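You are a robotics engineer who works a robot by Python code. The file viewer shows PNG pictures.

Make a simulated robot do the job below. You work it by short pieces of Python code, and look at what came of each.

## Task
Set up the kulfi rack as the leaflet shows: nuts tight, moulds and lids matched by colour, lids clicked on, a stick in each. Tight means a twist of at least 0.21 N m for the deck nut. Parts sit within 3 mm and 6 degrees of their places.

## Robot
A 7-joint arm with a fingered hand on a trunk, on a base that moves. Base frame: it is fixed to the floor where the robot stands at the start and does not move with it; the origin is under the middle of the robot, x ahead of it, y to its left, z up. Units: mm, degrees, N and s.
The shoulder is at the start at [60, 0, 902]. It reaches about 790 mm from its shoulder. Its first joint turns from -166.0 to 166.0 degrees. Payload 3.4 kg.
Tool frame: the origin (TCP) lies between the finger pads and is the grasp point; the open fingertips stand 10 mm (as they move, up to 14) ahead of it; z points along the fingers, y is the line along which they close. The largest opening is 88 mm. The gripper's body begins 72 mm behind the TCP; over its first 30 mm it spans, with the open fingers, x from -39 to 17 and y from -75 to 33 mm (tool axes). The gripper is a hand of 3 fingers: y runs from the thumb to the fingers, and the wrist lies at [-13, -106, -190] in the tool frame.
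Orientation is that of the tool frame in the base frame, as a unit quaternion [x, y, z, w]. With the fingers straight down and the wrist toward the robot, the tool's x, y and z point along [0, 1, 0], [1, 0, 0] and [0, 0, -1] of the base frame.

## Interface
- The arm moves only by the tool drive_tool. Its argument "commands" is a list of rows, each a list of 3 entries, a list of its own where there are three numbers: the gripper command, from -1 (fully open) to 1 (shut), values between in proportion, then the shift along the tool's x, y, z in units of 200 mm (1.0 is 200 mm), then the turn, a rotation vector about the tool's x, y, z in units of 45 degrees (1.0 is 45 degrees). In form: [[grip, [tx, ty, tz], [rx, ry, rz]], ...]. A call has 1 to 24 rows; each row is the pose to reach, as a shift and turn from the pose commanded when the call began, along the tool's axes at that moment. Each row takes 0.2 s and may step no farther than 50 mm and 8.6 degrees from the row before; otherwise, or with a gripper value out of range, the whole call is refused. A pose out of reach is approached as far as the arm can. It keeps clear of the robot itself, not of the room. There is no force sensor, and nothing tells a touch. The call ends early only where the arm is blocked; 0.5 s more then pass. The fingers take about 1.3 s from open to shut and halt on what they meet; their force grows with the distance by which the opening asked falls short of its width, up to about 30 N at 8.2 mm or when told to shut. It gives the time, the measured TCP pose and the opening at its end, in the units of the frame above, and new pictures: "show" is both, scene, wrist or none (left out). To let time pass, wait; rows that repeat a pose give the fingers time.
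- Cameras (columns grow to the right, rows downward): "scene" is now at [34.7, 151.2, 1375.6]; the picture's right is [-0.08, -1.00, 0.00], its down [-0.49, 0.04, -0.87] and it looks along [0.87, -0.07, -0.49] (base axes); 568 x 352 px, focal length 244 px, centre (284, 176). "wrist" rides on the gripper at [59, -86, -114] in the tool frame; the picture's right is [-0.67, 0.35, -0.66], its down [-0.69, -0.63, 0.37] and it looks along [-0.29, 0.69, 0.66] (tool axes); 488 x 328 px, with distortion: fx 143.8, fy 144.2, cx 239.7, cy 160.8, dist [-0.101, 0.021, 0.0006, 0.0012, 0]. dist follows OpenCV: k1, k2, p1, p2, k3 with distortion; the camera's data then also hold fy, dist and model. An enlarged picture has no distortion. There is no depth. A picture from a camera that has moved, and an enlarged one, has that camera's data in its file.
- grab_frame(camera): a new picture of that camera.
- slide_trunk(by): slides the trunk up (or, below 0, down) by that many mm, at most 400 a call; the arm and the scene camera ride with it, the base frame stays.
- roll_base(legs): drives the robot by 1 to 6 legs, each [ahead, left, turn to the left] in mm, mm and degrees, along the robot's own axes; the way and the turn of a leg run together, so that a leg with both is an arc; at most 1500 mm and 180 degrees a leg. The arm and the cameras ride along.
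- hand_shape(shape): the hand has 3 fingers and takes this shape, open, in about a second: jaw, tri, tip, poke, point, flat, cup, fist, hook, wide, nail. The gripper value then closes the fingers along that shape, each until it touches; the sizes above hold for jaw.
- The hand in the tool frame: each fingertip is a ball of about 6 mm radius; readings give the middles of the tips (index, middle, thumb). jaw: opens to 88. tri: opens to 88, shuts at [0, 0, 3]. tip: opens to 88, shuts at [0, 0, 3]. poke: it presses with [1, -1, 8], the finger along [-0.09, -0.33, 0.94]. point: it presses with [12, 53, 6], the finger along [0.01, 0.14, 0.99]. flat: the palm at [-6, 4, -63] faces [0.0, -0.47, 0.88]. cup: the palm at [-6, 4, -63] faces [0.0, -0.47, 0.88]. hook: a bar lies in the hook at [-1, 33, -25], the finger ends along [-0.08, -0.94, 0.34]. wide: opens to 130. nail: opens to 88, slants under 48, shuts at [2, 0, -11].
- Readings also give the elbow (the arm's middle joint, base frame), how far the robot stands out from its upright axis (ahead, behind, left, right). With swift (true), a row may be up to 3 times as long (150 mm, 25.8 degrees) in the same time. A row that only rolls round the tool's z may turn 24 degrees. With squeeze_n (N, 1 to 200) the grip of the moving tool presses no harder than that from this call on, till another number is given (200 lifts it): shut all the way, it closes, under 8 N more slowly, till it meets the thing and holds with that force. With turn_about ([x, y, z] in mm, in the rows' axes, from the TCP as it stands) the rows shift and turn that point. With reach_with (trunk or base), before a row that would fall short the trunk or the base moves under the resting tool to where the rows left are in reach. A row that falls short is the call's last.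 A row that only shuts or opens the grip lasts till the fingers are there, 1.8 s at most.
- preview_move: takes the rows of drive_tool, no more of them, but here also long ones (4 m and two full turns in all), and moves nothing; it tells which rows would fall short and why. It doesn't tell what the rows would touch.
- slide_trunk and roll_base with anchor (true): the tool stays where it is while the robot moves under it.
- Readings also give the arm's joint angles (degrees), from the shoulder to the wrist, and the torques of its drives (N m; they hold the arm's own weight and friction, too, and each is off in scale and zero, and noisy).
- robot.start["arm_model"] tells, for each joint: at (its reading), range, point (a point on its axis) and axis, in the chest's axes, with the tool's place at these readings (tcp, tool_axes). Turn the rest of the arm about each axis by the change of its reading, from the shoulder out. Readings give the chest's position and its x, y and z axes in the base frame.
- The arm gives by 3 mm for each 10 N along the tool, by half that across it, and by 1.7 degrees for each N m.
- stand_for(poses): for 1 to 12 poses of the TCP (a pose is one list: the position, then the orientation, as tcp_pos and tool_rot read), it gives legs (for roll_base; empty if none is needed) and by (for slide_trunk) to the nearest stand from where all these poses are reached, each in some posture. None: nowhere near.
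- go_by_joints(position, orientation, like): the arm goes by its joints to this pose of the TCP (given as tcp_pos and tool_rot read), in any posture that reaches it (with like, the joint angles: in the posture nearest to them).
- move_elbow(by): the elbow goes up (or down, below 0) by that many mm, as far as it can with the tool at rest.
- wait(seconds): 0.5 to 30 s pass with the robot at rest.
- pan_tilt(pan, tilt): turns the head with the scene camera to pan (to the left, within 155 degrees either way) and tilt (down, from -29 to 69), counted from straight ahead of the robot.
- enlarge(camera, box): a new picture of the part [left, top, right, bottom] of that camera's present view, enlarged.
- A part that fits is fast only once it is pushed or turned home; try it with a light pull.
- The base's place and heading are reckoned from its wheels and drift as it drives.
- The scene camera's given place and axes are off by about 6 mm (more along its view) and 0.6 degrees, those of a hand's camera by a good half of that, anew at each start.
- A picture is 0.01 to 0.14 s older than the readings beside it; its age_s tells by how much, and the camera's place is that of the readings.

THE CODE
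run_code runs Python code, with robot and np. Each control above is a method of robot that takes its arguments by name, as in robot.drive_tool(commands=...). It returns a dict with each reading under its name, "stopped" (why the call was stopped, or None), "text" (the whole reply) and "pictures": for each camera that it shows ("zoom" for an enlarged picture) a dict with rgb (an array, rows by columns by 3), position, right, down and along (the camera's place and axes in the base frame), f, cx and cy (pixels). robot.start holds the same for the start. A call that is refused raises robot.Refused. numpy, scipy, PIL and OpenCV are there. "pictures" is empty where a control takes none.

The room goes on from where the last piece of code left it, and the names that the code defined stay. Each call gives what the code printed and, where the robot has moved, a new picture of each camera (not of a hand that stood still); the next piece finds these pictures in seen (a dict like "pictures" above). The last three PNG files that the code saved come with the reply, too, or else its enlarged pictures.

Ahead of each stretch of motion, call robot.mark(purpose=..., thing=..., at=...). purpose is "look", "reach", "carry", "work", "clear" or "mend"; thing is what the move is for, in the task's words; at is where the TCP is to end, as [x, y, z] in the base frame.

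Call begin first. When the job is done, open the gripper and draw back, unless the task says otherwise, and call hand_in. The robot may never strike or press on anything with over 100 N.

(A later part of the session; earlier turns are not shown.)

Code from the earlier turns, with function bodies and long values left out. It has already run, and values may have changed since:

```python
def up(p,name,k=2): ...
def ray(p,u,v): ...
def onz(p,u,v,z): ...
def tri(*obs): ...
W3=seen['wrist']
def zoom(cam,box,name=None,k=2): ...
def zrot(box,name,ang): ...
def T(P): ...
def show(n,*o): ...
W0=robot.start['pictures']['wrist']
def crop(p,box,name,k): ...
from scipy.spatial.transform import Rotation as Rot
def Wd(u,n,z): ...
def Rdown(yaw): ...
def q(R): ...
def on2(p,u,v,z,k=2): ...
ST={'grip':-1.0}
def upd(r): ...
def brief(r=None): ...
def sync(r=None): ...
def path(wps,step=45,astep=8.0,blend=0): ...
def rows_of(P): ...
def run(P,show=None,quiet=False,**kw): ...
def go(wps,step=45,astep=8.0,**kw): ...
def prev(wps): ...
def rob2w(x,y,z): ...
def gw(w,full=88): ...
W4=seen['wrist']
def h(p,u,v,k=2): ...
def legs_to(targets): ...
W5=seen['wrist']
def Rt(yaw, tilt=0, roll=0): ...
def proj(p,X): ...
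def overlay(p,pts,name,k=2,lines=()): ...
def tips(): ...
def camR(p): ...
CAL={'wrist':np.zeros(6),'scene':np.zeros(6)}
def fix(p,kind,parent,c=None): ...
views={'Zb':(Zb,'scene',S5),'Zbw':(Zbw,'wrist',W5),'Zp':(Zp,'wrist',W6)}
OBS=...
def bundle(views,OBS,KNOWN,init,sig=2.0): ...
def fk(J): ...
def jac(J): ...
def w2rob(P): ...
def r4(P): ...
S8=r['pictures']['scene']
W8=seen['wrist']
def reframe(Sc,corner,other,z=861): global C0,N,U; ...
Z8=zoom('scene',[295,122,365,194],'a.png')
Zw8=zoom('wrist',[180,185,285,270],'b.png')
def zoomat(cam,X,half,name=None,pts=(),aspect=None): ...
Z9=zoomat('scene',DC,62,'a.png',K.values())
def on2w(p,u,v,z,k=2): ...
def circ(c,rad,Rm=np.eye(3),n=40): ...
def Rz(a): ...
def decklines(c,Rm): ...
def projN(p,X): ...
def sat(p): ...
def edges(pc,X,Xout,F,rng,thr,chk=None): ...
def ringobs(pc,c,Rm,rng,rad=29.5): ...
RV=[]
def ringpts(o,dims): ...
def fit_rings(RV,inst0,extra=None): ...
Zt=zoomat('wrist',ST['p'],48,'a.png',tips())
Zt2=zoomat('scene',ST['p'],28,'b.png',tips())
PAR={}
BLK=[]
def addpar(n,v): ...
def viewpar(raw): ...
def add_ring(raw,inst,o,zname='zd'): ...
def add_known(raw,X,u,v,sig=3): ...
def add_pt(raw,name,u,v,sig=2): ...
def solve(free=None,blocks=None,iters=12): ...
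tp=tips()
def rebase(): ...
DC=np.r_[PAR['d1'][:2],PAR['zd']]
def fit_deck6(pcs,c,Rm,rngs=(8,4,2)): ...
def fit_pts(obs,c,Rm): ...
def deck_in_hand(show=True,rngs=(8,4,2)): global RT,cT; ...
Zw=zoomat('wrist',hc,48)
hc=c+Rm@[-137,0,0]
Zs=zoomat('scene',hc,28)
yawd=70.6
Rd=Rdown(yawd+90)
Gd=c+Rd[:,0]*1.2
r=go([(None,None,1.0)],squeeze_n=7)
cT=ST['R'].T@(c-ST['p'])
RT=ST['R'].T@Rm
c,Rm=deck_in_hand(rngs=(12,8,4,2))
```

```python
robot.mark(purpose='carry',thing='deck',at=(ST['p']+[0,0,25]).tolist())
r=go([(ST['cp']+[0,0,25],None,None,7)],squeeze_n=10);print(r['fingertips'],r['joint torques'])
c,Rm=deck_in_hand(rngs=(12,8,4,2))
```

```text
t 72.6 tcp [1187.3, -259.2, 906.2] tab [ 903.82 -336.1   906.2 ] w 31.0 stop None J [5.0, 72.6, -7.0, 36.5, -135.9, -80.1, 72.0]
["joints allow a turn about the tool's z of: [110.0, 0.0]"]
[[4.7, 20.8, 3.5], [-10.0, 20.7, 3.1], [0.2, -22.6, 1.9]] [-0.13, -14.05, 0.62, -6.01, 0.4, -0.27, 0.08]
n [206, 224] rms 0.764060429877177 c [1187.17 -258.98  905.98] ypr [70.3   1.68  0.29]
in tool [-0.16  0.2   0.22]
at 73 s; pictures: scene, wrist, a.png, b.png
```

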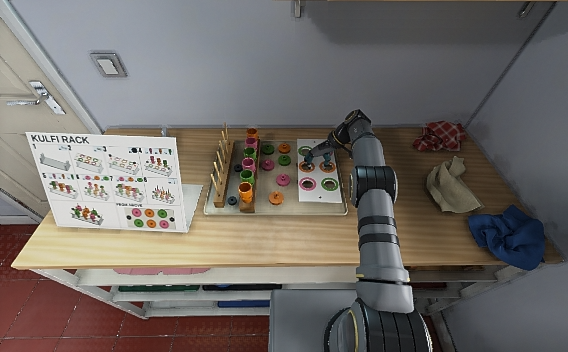

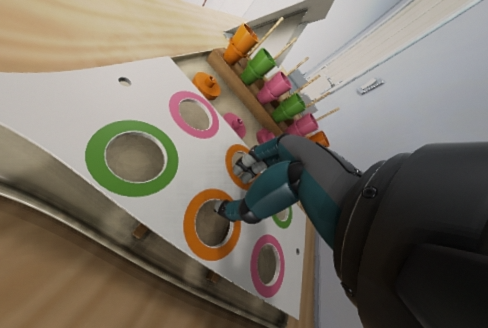

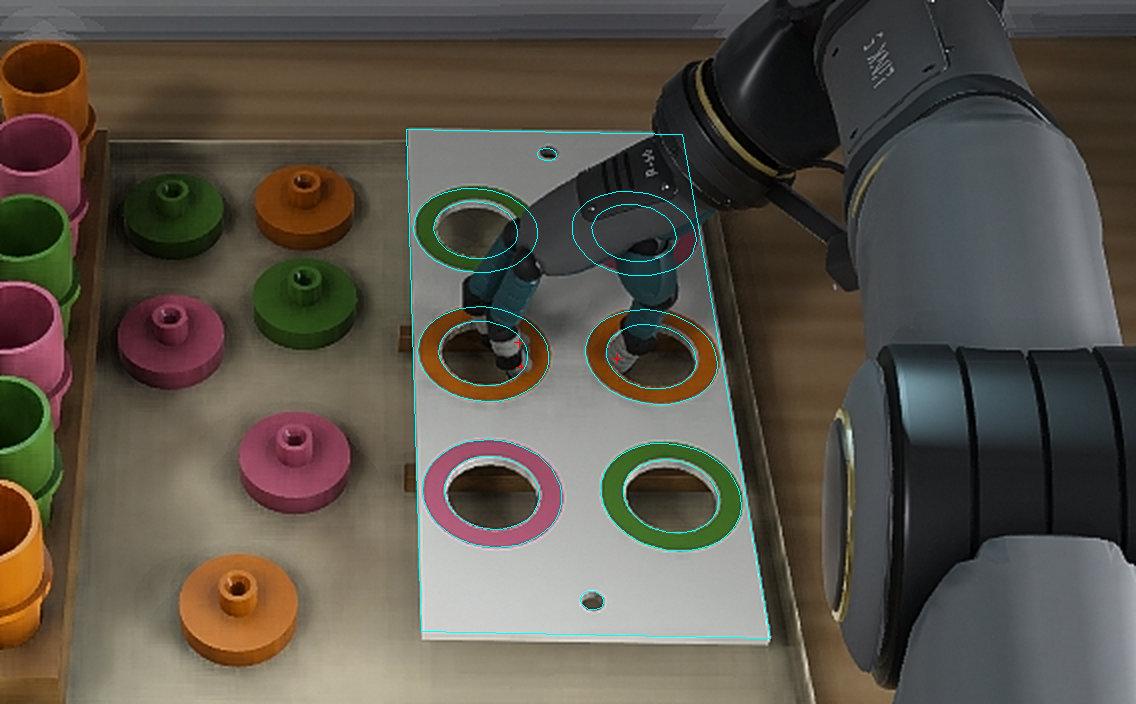

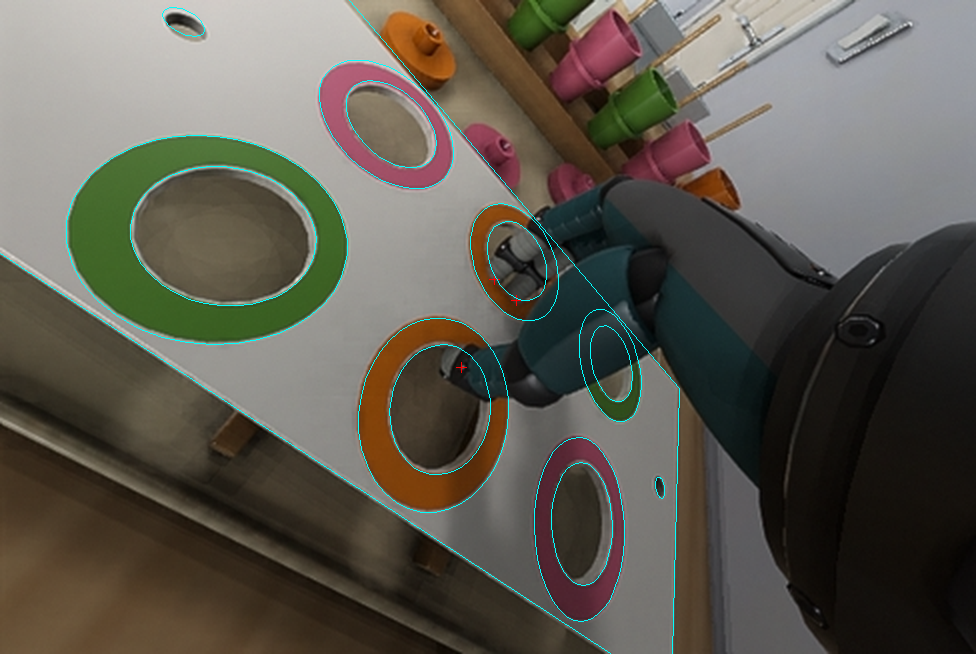

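```python
def deck_w(show=False,rngs=(8,4,2)):
    global cT,RT
    W=robot.grab_frame(camera='wrist')['pictures']['wrist']
    c=ST['p']+ST['R']@cT;Rm=ST['R']@RT;Zw=zoomat('wrist',c,170)
    c,Rm=fit_deck6([Zw],c,Rm,rngs);cT=ST['R'].T@(c-ST['p']);RT=ST['R'].T@Rm;print('in tool',cT,Rot.from_matrix((Rdown(90).T).T@RT).as_euler('ZYX',degrees=True))
    if show: overlay(Zw,tips(),'b.png',lines=decklines(c,Rm))
    return c,Rm
deck_w()
tg=rob2w(440,10,1175)
robot.mark(purpose='carry',thing='deck',at=tg.tolist())
r=go([(ST['cp']+[-5,-15,40],None,None,20),(tg-(tg-ST['cp'])*.08,None,None,35),(tg,None,None,15)]);print(r['fingertips'])
deck_w(True)
```

```text
n [226] rms 0.1831106062212247 c [1186.49 -259.27  905.05] ypr [70.14  1.26 -0.24]
in tool [0.33 0.75 1.15] [-0.48  1.1  -0.21]
t 75.7 tcp [1158.4, -427.2, 1176.6] tab [ 930.07 -167.67 1176.6 ] w 30.9 stop None J [2.4, 13.3, -14.1, 83.3, -141.4, -94.4, 73.9]
["joints allow a turn about the tool's z of: [80.0, -40.0]"]
[[4.7, 20.8, 3.5], [-9.6, 22.1, 2.5], [-0.7, -22.7, 1.6]]
n [224] rms 0.17810205459144418 c [1158.99 -425.76 1174.58] ypr [71.1   1.19 -0.28]
in tool [-1.56 -0.08  2.01] [ 0.48  1.03 -0.26]
at 76 s; pictures: scene, wrist, b.png
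```

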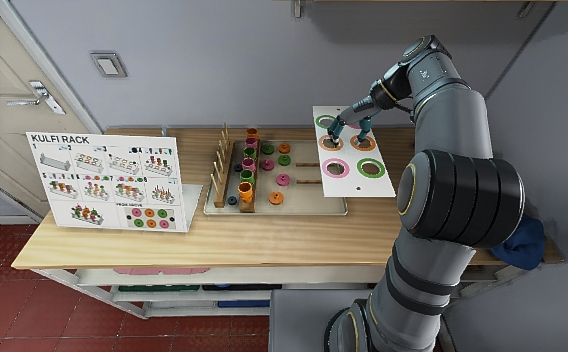

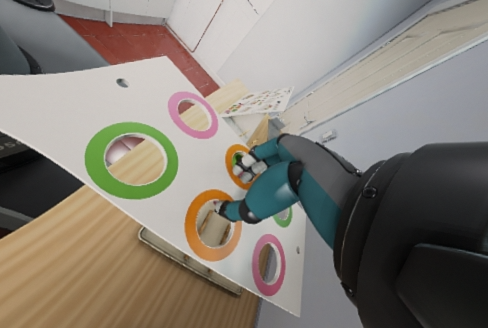

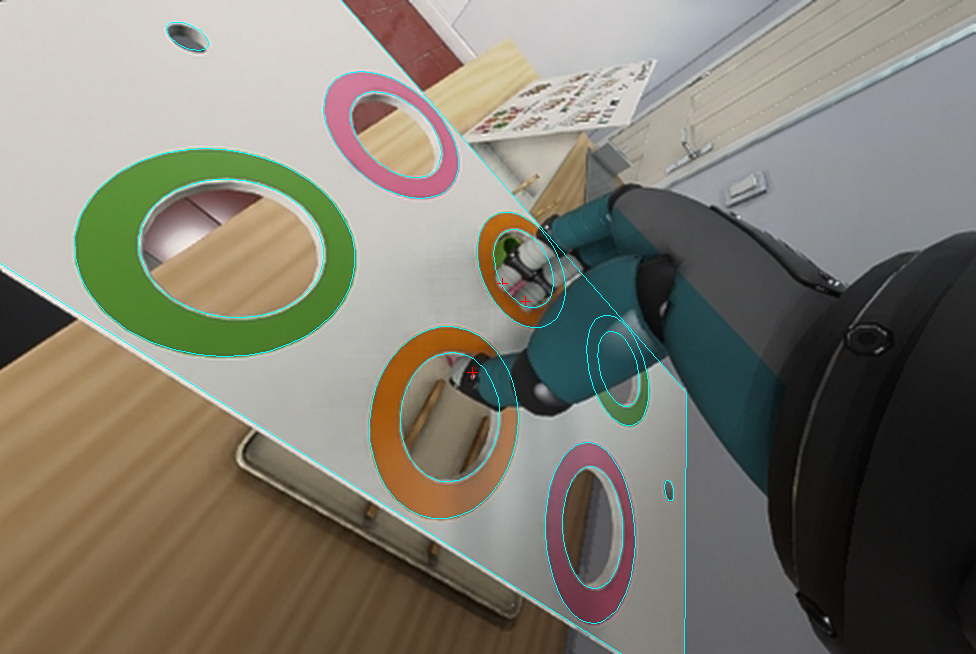

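```python
def mount(W,p,R): return R.T@(W['position']-p),Rot.from_matrix(R.T@camR(W)).as_rotvec(degrees=True)
print(mount(seen['wrist'],ST['p'],ST['R']))
print(mount(robot.grab_frame(camera='wrist')['pictures']['wrist'],ST['p'],ST['R']))
print(mount(W0,np.array(robot.start['tcp_pos']),Rot.from_quat(robot.start['tool_rot']).as_matrix()))
print(mount(W3,np.array([414.8,-555.7,1051.1]),Rot.from_quat([0.201, 0.98, 0.001, 0.001]).as_matrix()))
print(mount(W4,np.array([731.4,-730.5,1199.9]),Rot.from_quat([0.325, 0.946, -0.002, -0.001]).as_matrix()))
print(mount(W5,np.array([351.4,-163.6,1199.7]),Rot.from_quat([0.823, 0.569, -0.001, 0.0]).as_matrix()))
print(ST['r']['tool_rot'],ST['r']['tcp_pos'])
Wn=seen['wrist'];Zn=zoomat('wrist',ST['p'],170)
print(Zn['raw'][0]['position'],Zn['raw'][2]['position'],Wn['position'])
# creep seen directly in the camera frame
cc,RR=fit_deck6([Zn],ST['p']+ST['R']@cT,ST['R']@RT);print(camR(Zn).T@(cc-Zn['position']))
print(camR(Zw).T@(c-Zw['position']))
```

```text
(array([  59.25,  -85.34, -111.49]), array([-41.59,  46.81, 130.81]))
(array([  59.25,  -85.34, -111.49]), array([-41.59,  46.81, 130.81]))
(array([  58.4,  -86.7, -112.9]), array([-41.67,  46.9 , 130.74]))
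(array([  59.03,  -85.79, -113.49]), array([-41.53,  46.66, 130.86]))
(array([  57.17,  -87.33, -114.28]), array([-41.49,  46.87, 130.78]))
(array([  57.95,  -86.53, -113.4 ]), array([-41.48,  46.75, 130.75]))
[-0.578, 0.816, -0.001, -0.001] [1158.4, -427.2, 1176.6]
[1219.3 -511.1 1288.3] [1219.3 -511.1 1288.3] [1219.3 -511.1 1288.3]
n [225] rms 0.17249523101751352 c [1158.99 -425.72 1174.68] ypr [71.1   1.18 -0.28]
[ -7.11  30.1  149.93]
[ 11.97  18.08 130.93]
at 76 s; pictures: 149_zoom.png
```

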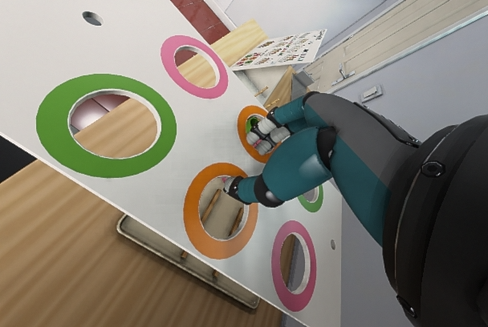

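```python
MP=np.array([58.5,-86.3,-113.3]);MR=Rot.from_rotvec([-41.55,46.8,130.79],degrees=True).as_matrix()
def toolpose(par):
    Rc=Rot.from_matrix(camR(par)).as_matrix();R=Rc@MR.T;return np.array(par['position'])-R@MP,R
def intool(pc,X):
    p,R=toolpose(pc['raw'][2]);return R.T@(np.array(X)-p)
for nm,Zq,c0 in (('now',Zn,cc),):
    print(nm,intool(Zq,c0))
print('cam frame now',camR(Zn).T@(cc-Zn['position']))
up(seen['wrist'],'a.png')
print(robot.wait.__doc__ if hasattr(robot.wait,'__doc__') else '')
```

```text
now [-2.27 -1.02  0.15]
cam frame now [ -7.11  30.1  149.93]
None
at 76 s; pictures: a.png
```

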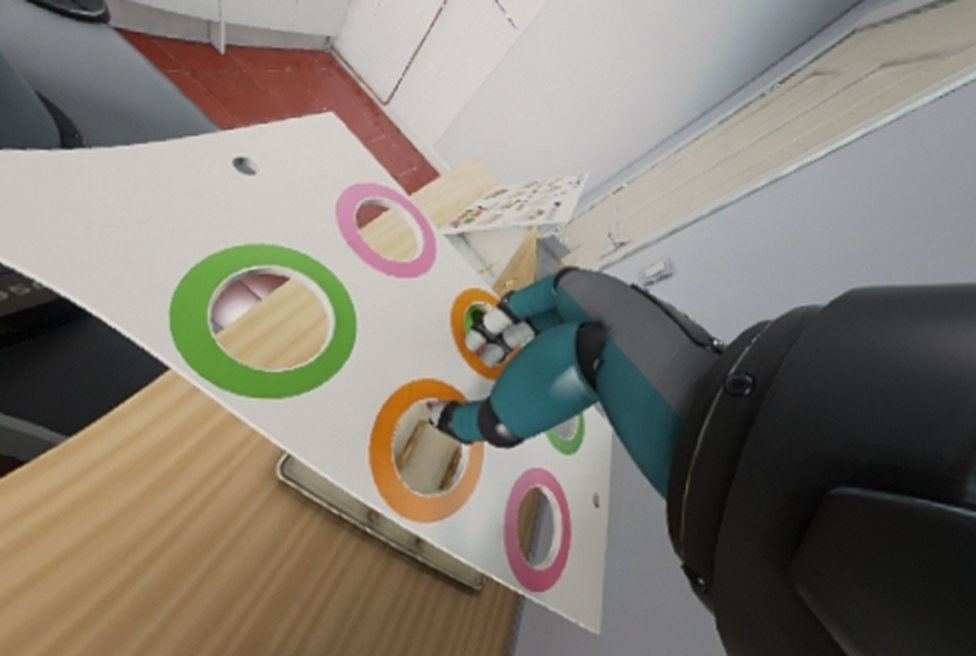

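```python
L=legs_to([(-400,400,21.5),(-325,-255,-8)]);print(L)
robot.mark(purpose='carry',thing='deck',at=Wd(178,-452,935).tolist())
r=robot.roll_base(legs=L);sync(r);brief();print(r['robot x, y, heading'],T(np.r_[r['robot x, y, heading'][:2],0]),r['fingertips'])
S10=r['pictures']['scene'];up(S10,'a.png')
c,Rm=deck_w()
```

```text
[[-702.5, 1198.9, -50.0], [352.3, 565.9, -29.5]]
t 85.8 tcp [441.1, 4.0, 1176.1] tab [ 112.64 -347.26 1176.1 ] w 31.5 stop None J [2.3, 13.2, -14.1, 83.4, -141.4, -94.4, 73.9]
['cut short: leg 1']
[4.3, 39.9, -5.5] [-312.76 -241.81    0.  ] [[4.7, 20.8, 3.5], [-8.9, 20.8, 2.8], [-0.4, -23.3, 2.1]]
n [174] rms 0.16362364621948924 c [ 442.32    1.04 1174.22] ypr [-6.92  1.17 -0.16]
in tool [-1.56 -2.81  1.87] [-0.39  0.94 -0.15]
at 86 s; pictures: scene, wrist, a.png
```

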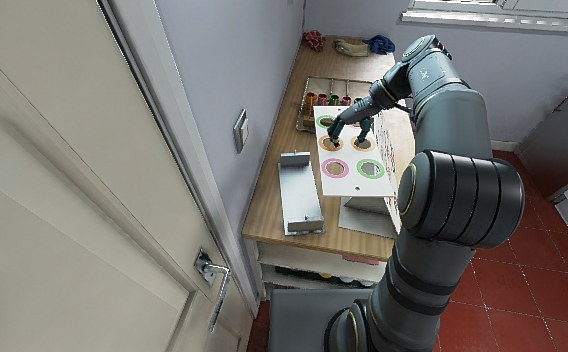

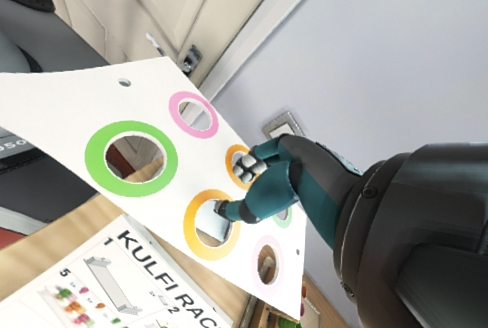

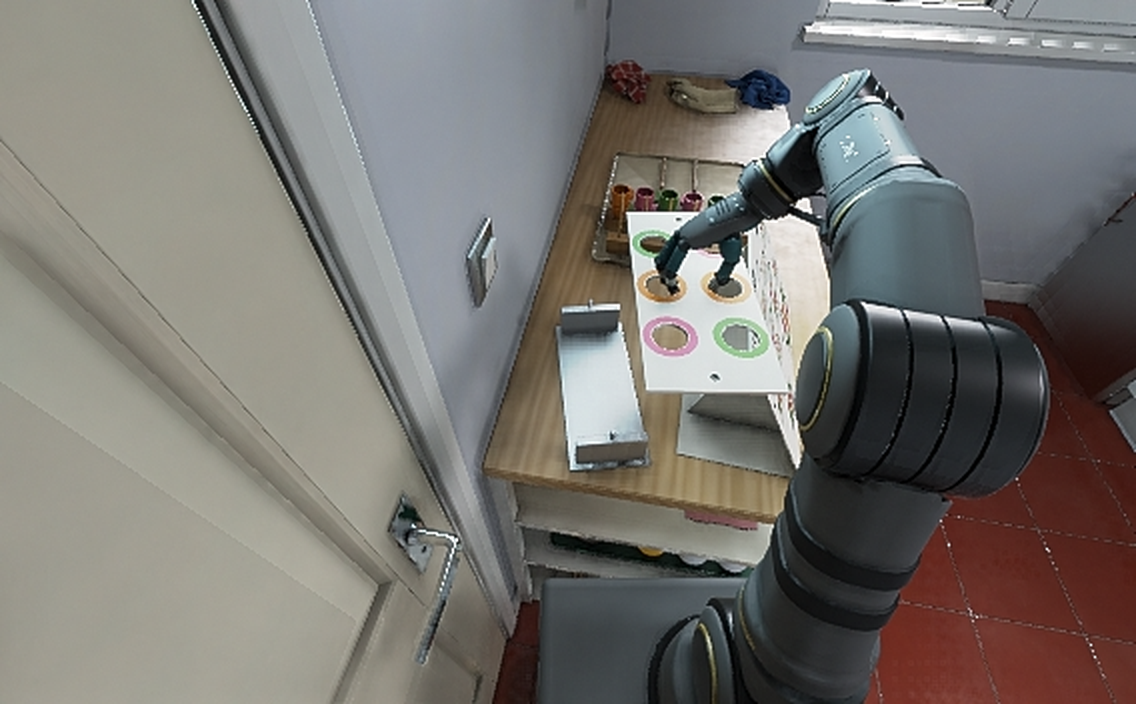

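```python
S10c=fix(S10,'scene',S10)
print(intool({'raw':(None,'wrist',seen['wrist'])},c))
sN=onz(S10c,307,216,943.5);sF=onz(S10c,295.5,150.5,943.5);print(sN,sF)
Zs=zoomat('scene',(sN+sF)/2-[0,0,40],78,'a.png')
ZsN=zoomat('scene',sN-[0,0,30],36,'b.png');ZsF=zoomat('scene',sF-[0,0,30],36,'c.png')
```

```text
[-1.72 -1.37  0.22]
[389.57  86.87 943.5 ] [664.14  83.71 943.5 ]
at 86 s; pictures: a.png, b.png, c.png
```

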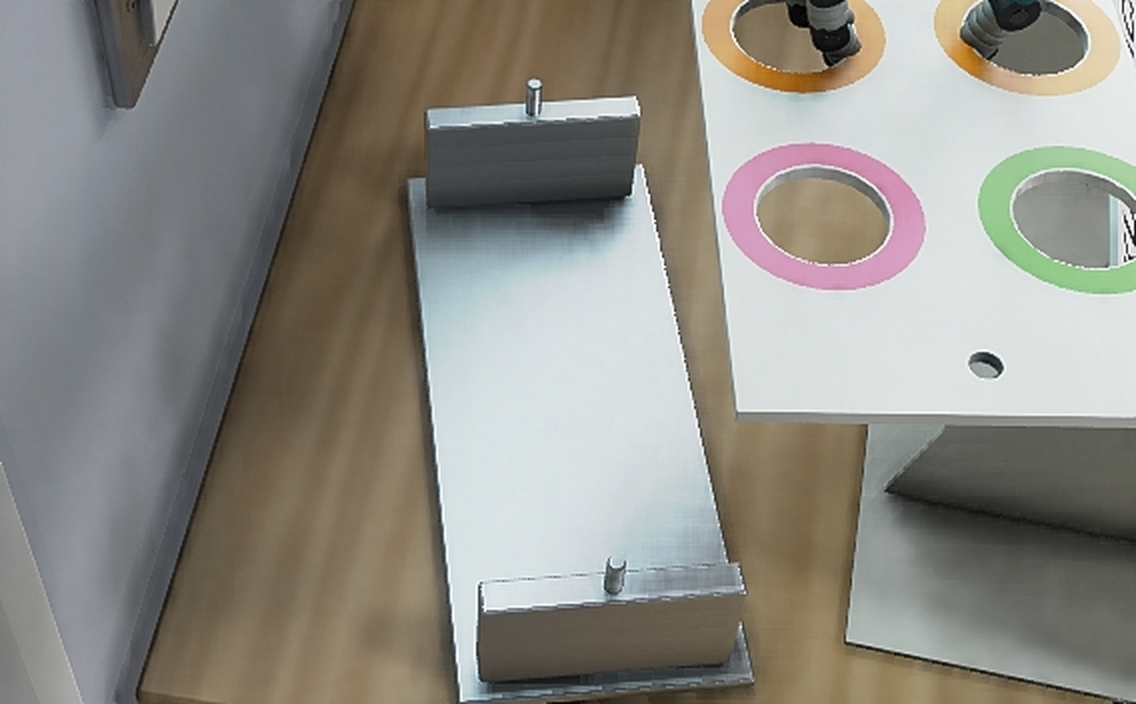

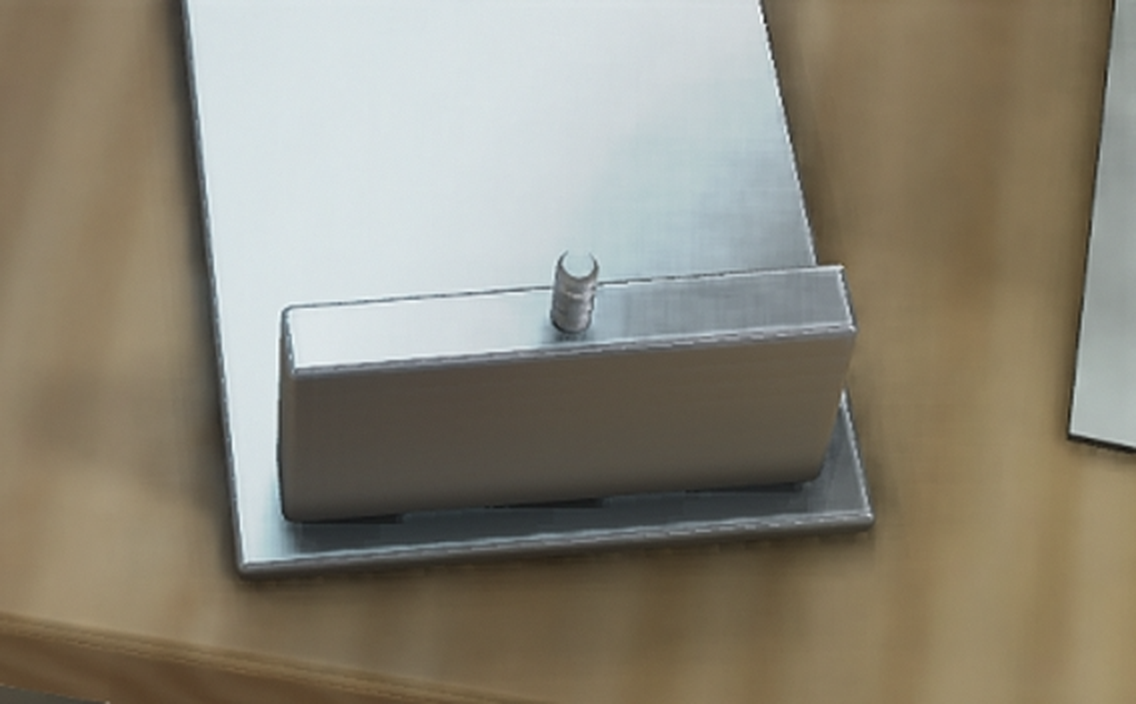

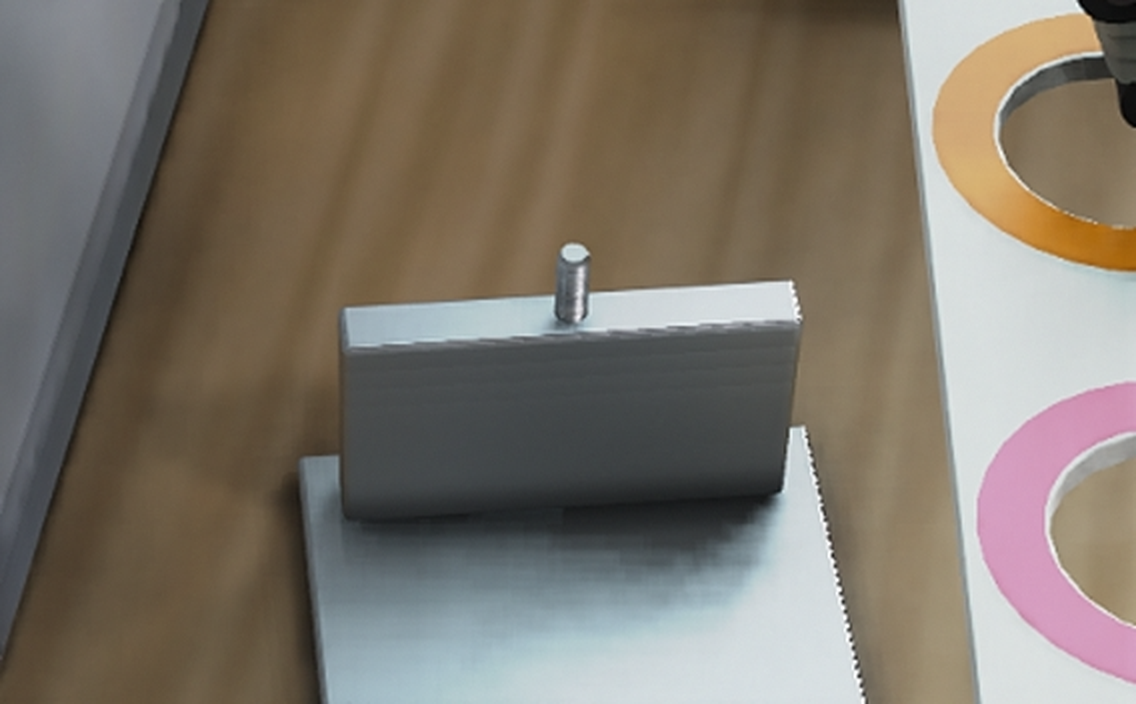

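```python
BLK.clear()
for k in [k for k in PAR if k.startswith('v')]: del PAR[k]
BLK.append((['wrist'],lambda a:a/[2.5,2.5,3,.3,.3,.3]));BLK.append((['scene'],lambda a:a/[4,4,6,.5,.5,.5]))
def viewpar(raw):
    n='v%s_%s'%(raw[1],'_'.join('%.0f'%x for x in raw[2]['position']))
    if n not in PAR: addpar(n,np.zeros(6));BLK.append(([n],lambda a:a/[.75,.75,.75,.07,.07,.07]))
    return n
def add_tip(raw,tip,u,v,sig=4):  # wrist view, tip in tool frame
    p,R=toolpose(raw[2]);X=p+R@np.array(tip)
    BLK.append((['wrist'],lambda c:((proj(fix(*raw,c),X)+.5)*2-.5-[u,v])/sig))
def add_ring6(raw,inst,o):
    BLK.append(([raw[1],viewpar(raw),'ddims',inst],lambda c,v,dims,I:((projN(fix(*raw,c+v),I[:3]+ringpts(o,dims)@Rot.from_euler('ZYX',I[3:],degrees=True).as_matrix().T)-o[:,4:6])*o[:,6:8]).sum(1)/.8))
for raw,inst,o in RV: add_ring(raw,'d%d'%inst,o)
for vn,n,u,v in OBS: add_pt(views[vn],'b_'+n,u,v)
add_tip(views['Zp'],[5.3,30.5,3.0],603,260);add_tip(views['Zp'],[-8.8,30.4,3.2],636,293)
add_tip(Zt['raw'],[5.5,34.8,3.0],556,57);add_tip(Zt['raw'],[-8.2,35.9,3.4],633,130)
add_known(Zt2['raw'],tp[0],379,387,5);add_known(Zt2['raw'],tp[2],776,366,5)
def add_deck6(name,c,Rm,half=90):
    Zs=zoomat('scene',c,half);Zw=zoomat('wrist',c,170);addpar(name,np.r_[c,Rot.from_matrix(Rm).as_euler('ZYX',degrees=True)])
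    for Z in (Zs,Zw):
        c1,R1=fit_deck6([Z],c,Rm);add_ring6(Z['raw'],name,ringobs(Z,c1,R1,2,PAR['ddims'][2]))
    return Zs,Zw
add_deck6('dk10',c,Rm)
rms,sd=solve();print(rms)
for k in ('wrist','scene','ddims','zd','dk10','b_studN','b_studF','b_studNb'): print(k,PAR[k],sd[k])
def refix(Z,nuis=True):
    raw=Z['raw'];n='v%s_%s'%(raw[1],'_'.join('%.0f'%x for x in raw[2]['position']))
    o=fix(*raw,CAL[raw[1]]+(PAR[n] if nuis and n in PAR else 0));o['raw']=raw;return o
for zt in (943,945):
    sN=on2w(refix(ZsN),578,263,zt);sF=on2w(refix(ZsF),574,252,zt);print(sN,sF,np.linalg.norm(sN-sF),on2w(refix(ZsN),572,320,zt-19),on2w(refix(ZsF),572,314,zt-19))
```

```text
n [162] rms 0.11532931926360163 c [ 443.17    1.01 1173.87] ypr [-6.9   1.17 -0.26]
n [175] rms 0.1696756132016441 c [ 442.34    1.03 1174.21] ypr [-6.92  1.19 -0.22]
0.2565906045494834
wrist [ 1.64 -1.73  1.12  0.06  0.41 -0.48] [0.42 0.52 1.05 0.13 0.09 0.12]
scene [-0.22  4.2  -8.61 -0.15  0.3  -0.08] [1.79 1.16 2.44 0.08 0.12 0.14]
ddims [81.4  37.73 29.42] [0.27 0.12 0.09]
zd [883.32] [0.94]
dk10 [ 441.54    1.46 1174.83   -6.88    1.2    -0.26] [0.81 0.82 0.95 0.18 0.1  0.13]
b_studN [545.9   61.71 944.03] [1.57 0.87 1.46]
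b_studF [819.87  51.28 946.05] [3.04 1.46 2.  ]
b_studNb [545.33  60.99 925.81] [1.61 0.87 1.58]
[389.79  87.89 943.  ] [666.02  84.12 943.  ] 276.2557978783456 [388.55  87.78 924.  ] [664.63  83.99 924.  ]
[388.63  88.24 945.  ] [663.97  84.47 945.  ] 275.3674623305485 [387.43  88.12 926.  ] [662.65  84.34 926.  ]
at 86 s; pictures: 162_zoom.png, 164_zoom.png
```

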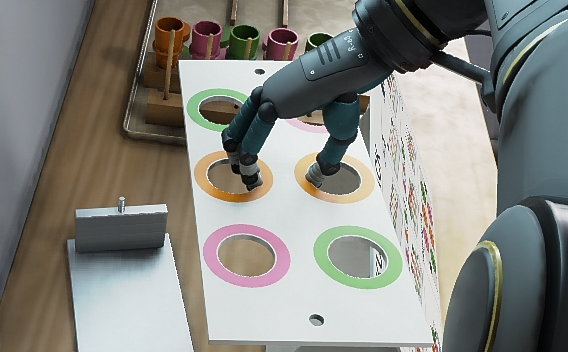

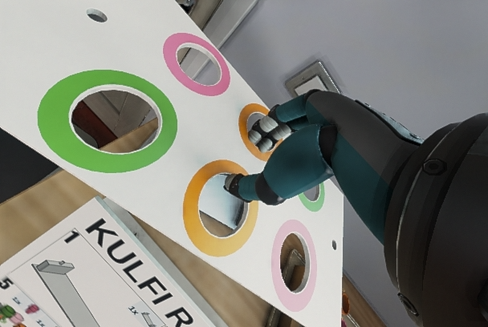

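```python
def onplane(pc,u,v,c,Rm,k=2):
    o,d=ray(pc,(u+.5)/k-.5,(v+.5)/k-.5);n=Rm[:,2];X=o+d*((c-o)@n)/(d@n);return Rm.T@(X-c)
c1=np.r_[PAR['d1'][:2],PAR['zd']];R1=Rz(PAR['d1'][2])
for uv in [(595,629.5),(535,116),(407,668),(791,668),(377,90),(688,90)]: print(onplane(refix(Z9),*uv,c1,R1))
Z8['raw']=(Z8,'scene',S8);Zw8['raw']=(Zw8,'wrist',W8);c0=np.r_[PAR['d0'][:2],PAR['zd']];R0=Rz(PAR['d0'][2])
for Z,uv in [(Z8,(547.5,575)),(Z8,(467,90.5)),(Zw8,(316,221.5)),(Zw8,(722,381))]: print(onplane(refix(Z),*uv,c0,R0))
S10c=fix(S10,'scene',S10)
print('tabBL',onz(S10c,242,234,863),'footBL',onz(S10c,339,227.5,864))
print([ (on2w(refix(ZsN),u,v,928)) for u,v in [(290,374),(856,328),(286,308),(841,266)]])
print([ (on2w(refix(ZsF),u,v,928)) for u,v in [(344,349),(802,320),(343,308),(794,281)]])
```

```text
[-137.41   -0.31   -0.  ]
[135.94  -0.22   0.  ]
[-154.08   69.19    0.  ]
[-154.04  -69.54    0.  ]
[152.77  69.43   0.  ]
[153.13 -70.43   0.  ]
[-137.83    0.1     0.  ]
[135.97   0.11   0.  ]
[-136.88    0.13    0.  ]
[136.61  -0.54   0.  ]
tabBL [392.13 285.99 863.  ] footBL [383.31 -21.53 864.  ]
[array([380.24, 142.96, 928.  ]), array([379.23,  35.18, 928.  ]), array([394.31, 142.11, 928.  ]), array([392.77,  35.23, 928.  ])]
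[array([654.44, 139.21, 928.  ]), array([653.41,  31.07, 928.  ]), array([667.92, 138.17, 928.  ]), array([666.48,  30.73, 928.  ])]
at 86 s; pictures: none, as the robot has not moved
```

```python
def deck_hand(show=False):
    global cT,RT
    W=robot.grab_frame(camera='wrist')['pictures']['wrist'];p,R=toolpose(W)
    c=p+R@cT;Rm=R@RT;Zw=zoomat('wrist',c,170)
    c,Rm=fit_deck6([Zw],c,Rm);cT=R.T@(c-p);RT=R.T@Rm;print('in tool',cT,Rot.from_matrix(Rdown(90)@RT).as_euler('ZYX',degrees=True))
    if show: overlay(Zw,[],show,lines=decklines(c,Rm))
    return c,Rm
c,Rm=deck_hand()
BC=np.array([523.7,86.9,928.]);byaw=-0.84
def tool_for(cw,Rw): R=Rw@RT.T;return cw-R@cT,R
p1,R1=tool_for(BC+[0,0,70],Rz(byaw));print(p1,Rot.from_matrix(ST['cR'].T@R1).as_rotvec(degrees=True))
wps=[([500,75,1165],R1,None,30),(p1+[0,0,90],R1,None,35),(p1,R1,None,25)]
prev(wps+[tool_for(BC+[0,0,5],Rz(byaw))])
robot.mark(purpose='carry',thing='deck',at=tool_for(BC+[0,0,5],Rz(byaw))[0].tolist())
r=go(wps);print(r['elbow'])
c,Rm=deck_hand('b.png')
Zs=zoomat('scene',c,110);c2,R2=fit_deck6([Zs],c,Rm);overlay(Zs,[BC+Rz(byaw)@[x,0,20] for x in(-136.9,136.9)],'a.png',lines=decklines(c,Rm))
```

```text
n [173] rms 0.15178839537952812 c [ 441.2     1.43 1174.74] ypr [-6.87  1.2  -0.22]
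in tool [-0.56 -1.11 -0.29] [-0.33  1.02 -0.1 ]
[523.16  88.01 997.7 ] [-0.15 -1.25 -6.02]
every row is in reach
fingertips at the last pose, as now bent (base frame): [[518.0, 107.0, 929.0], [532.0, 107.0, 930.0], [523.0, 63.0, 930.0]]
t 89.4 tcp [524.0, 85.3, 997.1] tab [ 165.24 -450.77  997.1 ] w 31.5 stop None J [-5.5, 37.2, -8.7, 81.9, -135.3, -72.1, 64.2]
["joints allow a turn about the tool's z of: [80.0, -70.0]"]
[248.5, 23.2, 1305.9]
n [234] rms 0.18072582545596305 c [523.04  84.48 997.39] ypr [-0.14  0.16 -0.18]
in tool [-0.84 -1.05 -0.29] [ 0.25  1.14 -0.15]
n [207] rms 0.17158944968094356 c [525.62  85.03 996.4 ] ypr [-0.13 -0.01 -0.28]
at 89 s; pictures: scene, wrist, b.png, a.png
```

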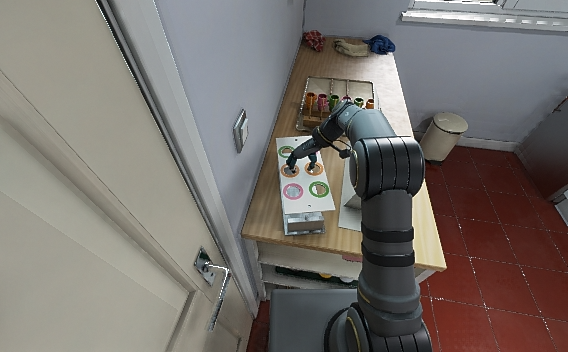

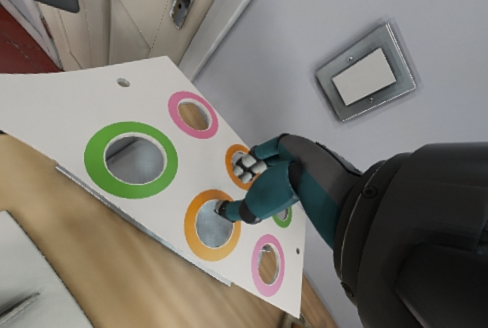

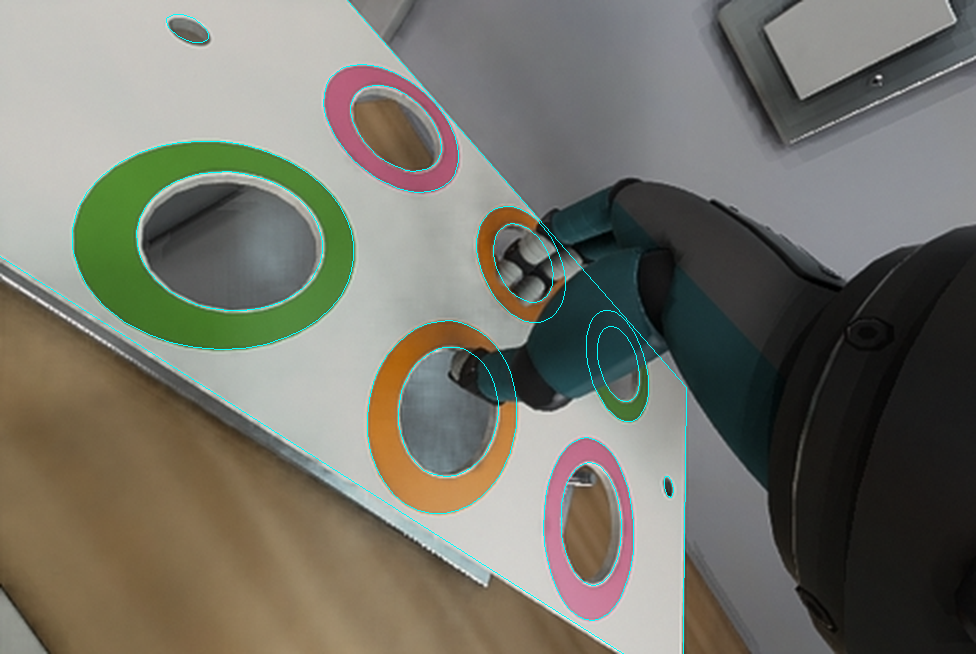

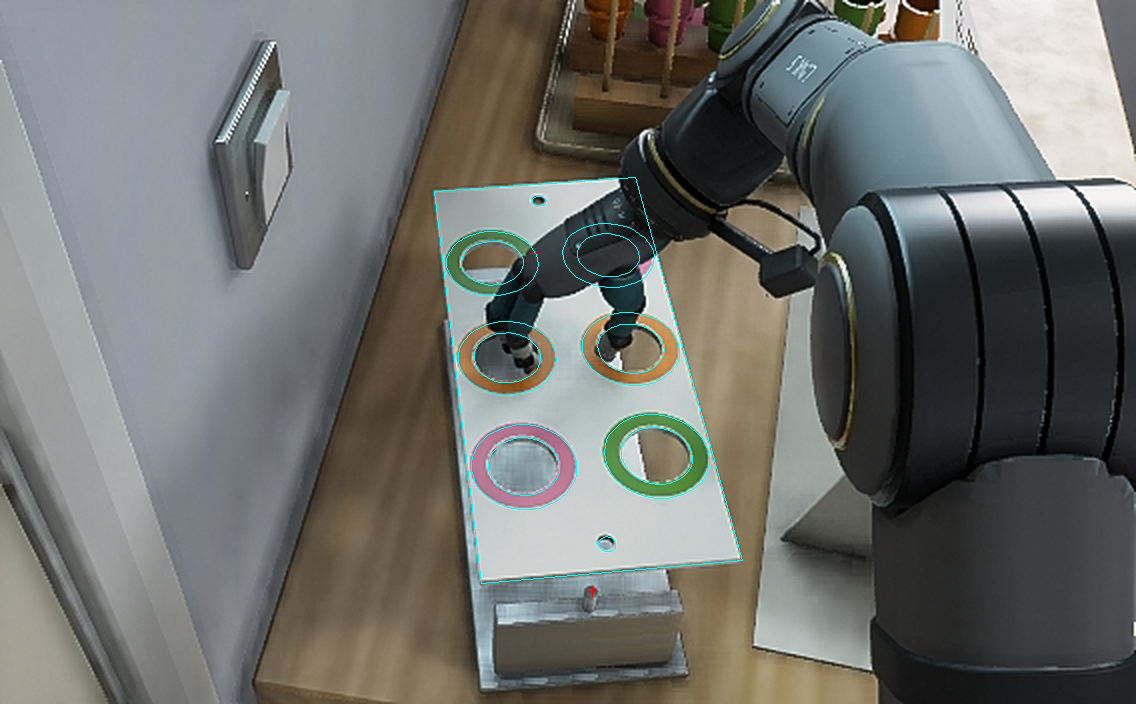

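```python
studs=[BC+Rz(byaw)@[x,0,20] for x in(-136.9,136.9)]
Za=zoomat('wrist',studs[1],40);overlay(Za,[studs[1],studs[1]-[0,0,20]],'a.png',lines=[circ(studs[1],4),circ(studs[1]-[0,0,20],4)])
Zb=zoomat('scene',studs[0],40);overlay(Zb,[studs[0],studs[0]-[0,0,20]],'b.png',lines=[circ(studs[0],4),circ(c2+R2@[-136.9,0,0],4.7)])
pl=[BC+Rz(byaw)@[x,y,-58] for x,y in[(-153,-63.7),(153,-63.7),(153,63.7)]]
Zc_=zoomat('wrist',BC+[40,-60,-58],110);overlay(Zc_,[],'c.png',lines=[pl])
```

```text
at 89 s; pictures: a.png, b.png, c.png
```

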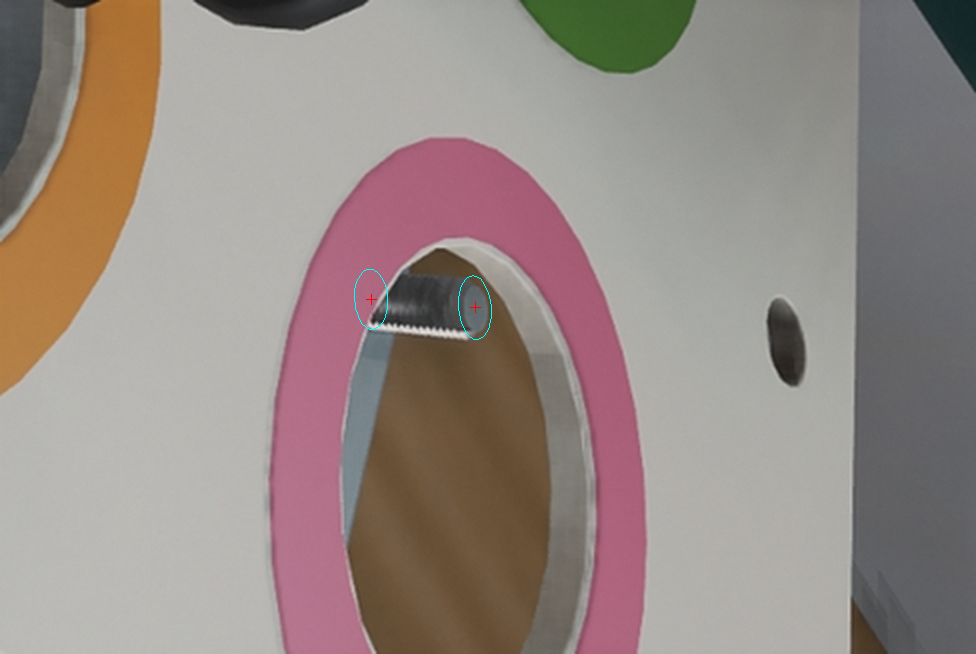

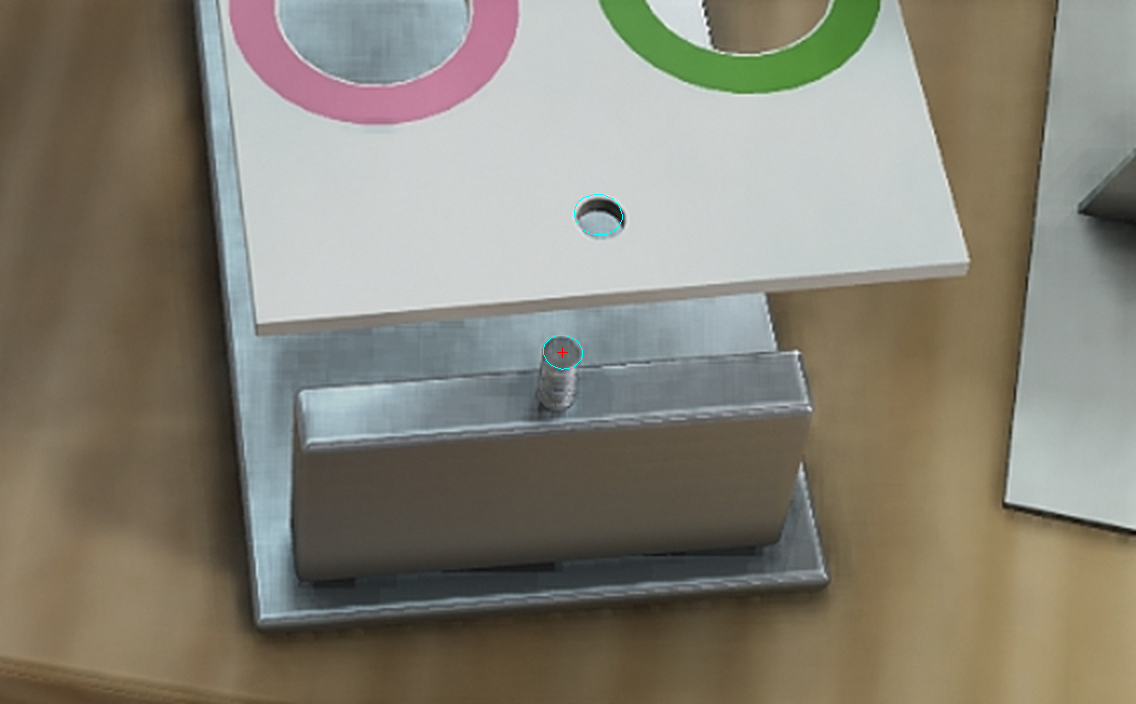

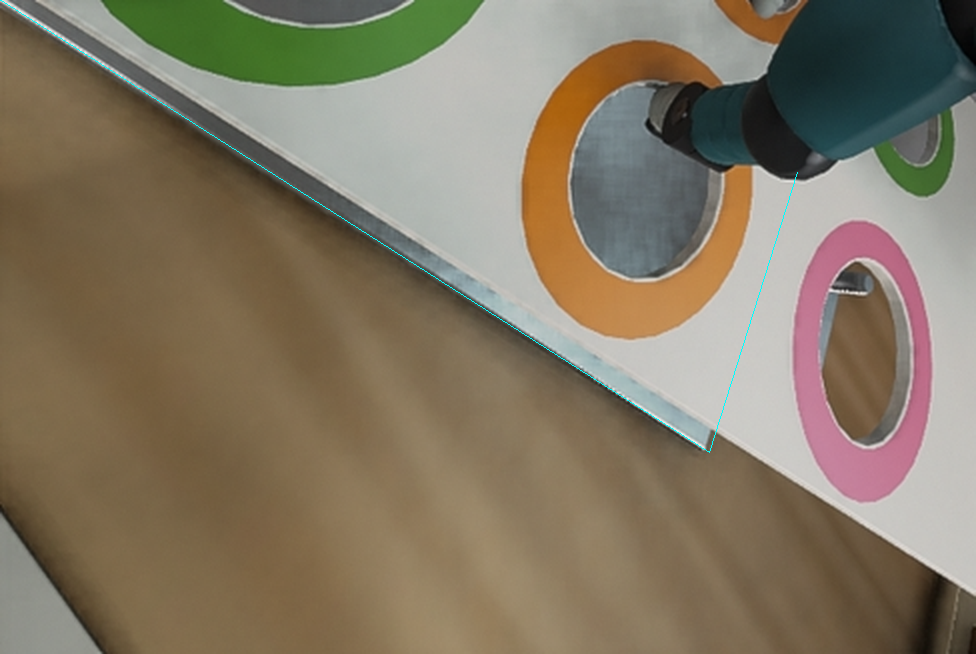

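```python
def relmove(dp,dyaw=0,about=None,dR=None):
    Rr=Rz(dyaw) if dR is None else dR
    a=ST['cp'] if about is None else about
    return a+Rr@(ST['cp']-a)+np.array(dp,float),Rr@ST['cR']
p1,R1=relmove([-0.3,2.1,-41.5],-0.7)
r=go([(p1+[0,0,8],R1,None,18),(p1,R1,None,8)]);print(r['elbow'])
c,Rm=deck_hand()
Zs=zoomat('scene',c,95);c2,R2=fit_deck6([Zs],c,Rm)
Za=zoomat('scene',studs[0],24);overlay(Za,[],'a.png',lines=[circ(studs[0],4)])
Zb=zoomat('scene',studs[1],24);overlay(Zb,[],'b.png',lines=[circ(studs[1],4)])
```

```text
t 90.5 tcp [523.0, 87.9, 956.0] tab [ 163.46 -452.92  956.  ] w 31.3 stop None J [-5.5, 41.0, -8.3, 83.9, -133.3, -67.4, 60.7]
["joints allow a turn about the tool's z of: [110.0, -260.0]"]
[256.2, 26.8, 1296.6]
n [235] rms 0.16704844524482415 c [523.61  86.58 954.98] ypr [-0.93  0.24 -0.26]
in tool [-0.88 -1.07 -0.31] [ 0.25  1.11 -0.16]
n [202] rms 0.15306158818560292 c [524.7   86.53 955.73] ypr [-0.81  0.1  -0.26]
at 91 s; pictures: scene, wrist, a.png, b.png
```

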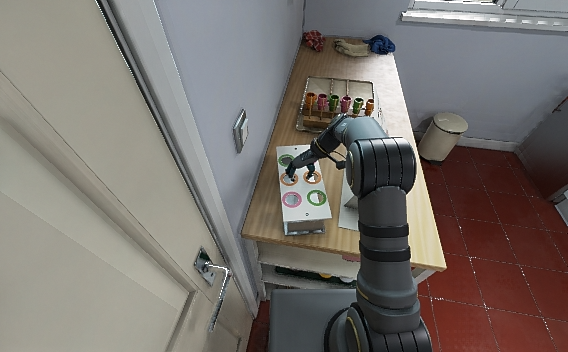

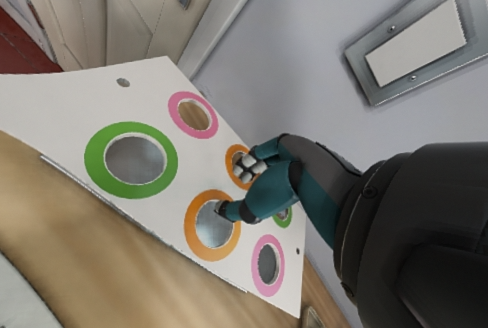

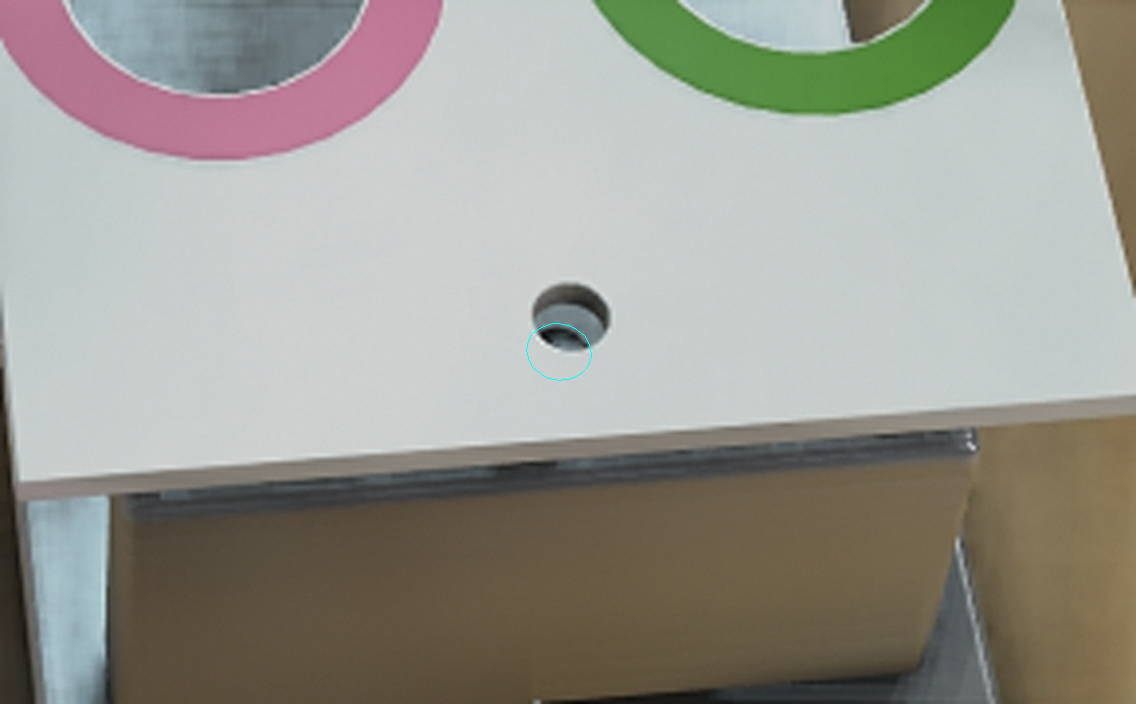

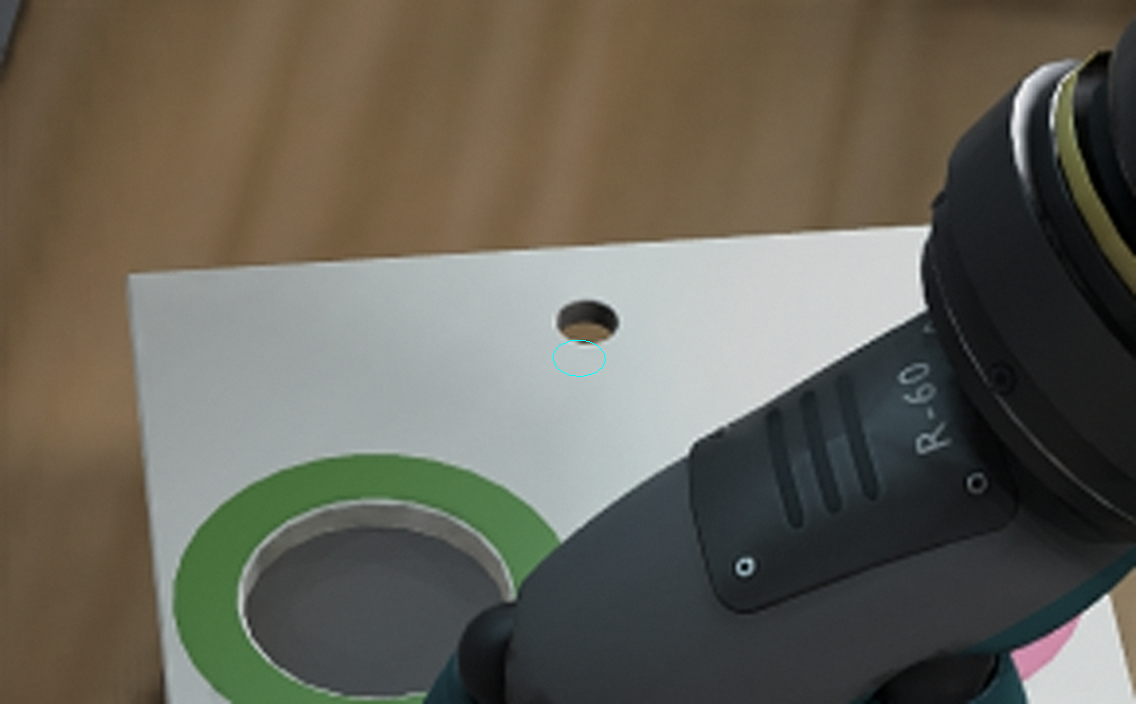

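```python
cT0,RT0=cT.copy(),RT.copy()
p1,R1=relmove([-0.2,0.3,-9]);go([(p1,R1,None,4)])
c,Rm=deck_hand()
dev=np.linalg.norm(cT-cT0),np.degrees(Rot.from_matrix(RT0.T@RT).magnitude());print(dev)
if dev[0]<1.2 and dev[1]<0.8:
    p1,R1=relmove([0,0,-13.3]);go([(p1,R1,None,5)]);c,Rm=deck_hand()
Zs=zoomat('scene',c,95,'a.png');c2,R2=fit_deck6([Zs],c,Rm)
```

```text
t 91.5 tcp [522.2, 88.0, 947.3] tab [ 162.67 -452.76  947.3 ] w 29.9 stop None J [-5.5, 41.8, -8.1, 84.2, -132.9, -66.5, 59.9]
["joints allow a turn about the tool's z of: [110.0, -260.0]"]
n [230] rms 0.17977024504929373 c [522.89  88.04 945.96] ypr [-1.03  0.06  0.46]
in tool [-1.21 -1.07  0.11] [0.17 1.13 0.5 ]
(np.float64(0.5419662144995306), np.float64(0.6683170013257314))
t 92.6 tcp [523.6, 86.5, 933.3] tab [ 164.48 -451.78  933.3 ] w 29.8 stop None J [-5.3, 43.4, -8.0, 84.3, -132.3, -65.3, 58.5]
["joints allow a turn about the tool's z of: [250.0, -260.0]"]
n [228] rms 0.17539188728695357 c [522.87  86.7  932.58] ypr [-0.78  0.1   0.34]
in tool [-1.24 -1.08  0.11] [0.33 1.   0.4 ]
n [202] rms 0.14103871554611572 c [524.82  86.61 933.02] ypr [-0.72 -0.05  0.29]
at 93 s; pictures: scene, wrist, a.png
```

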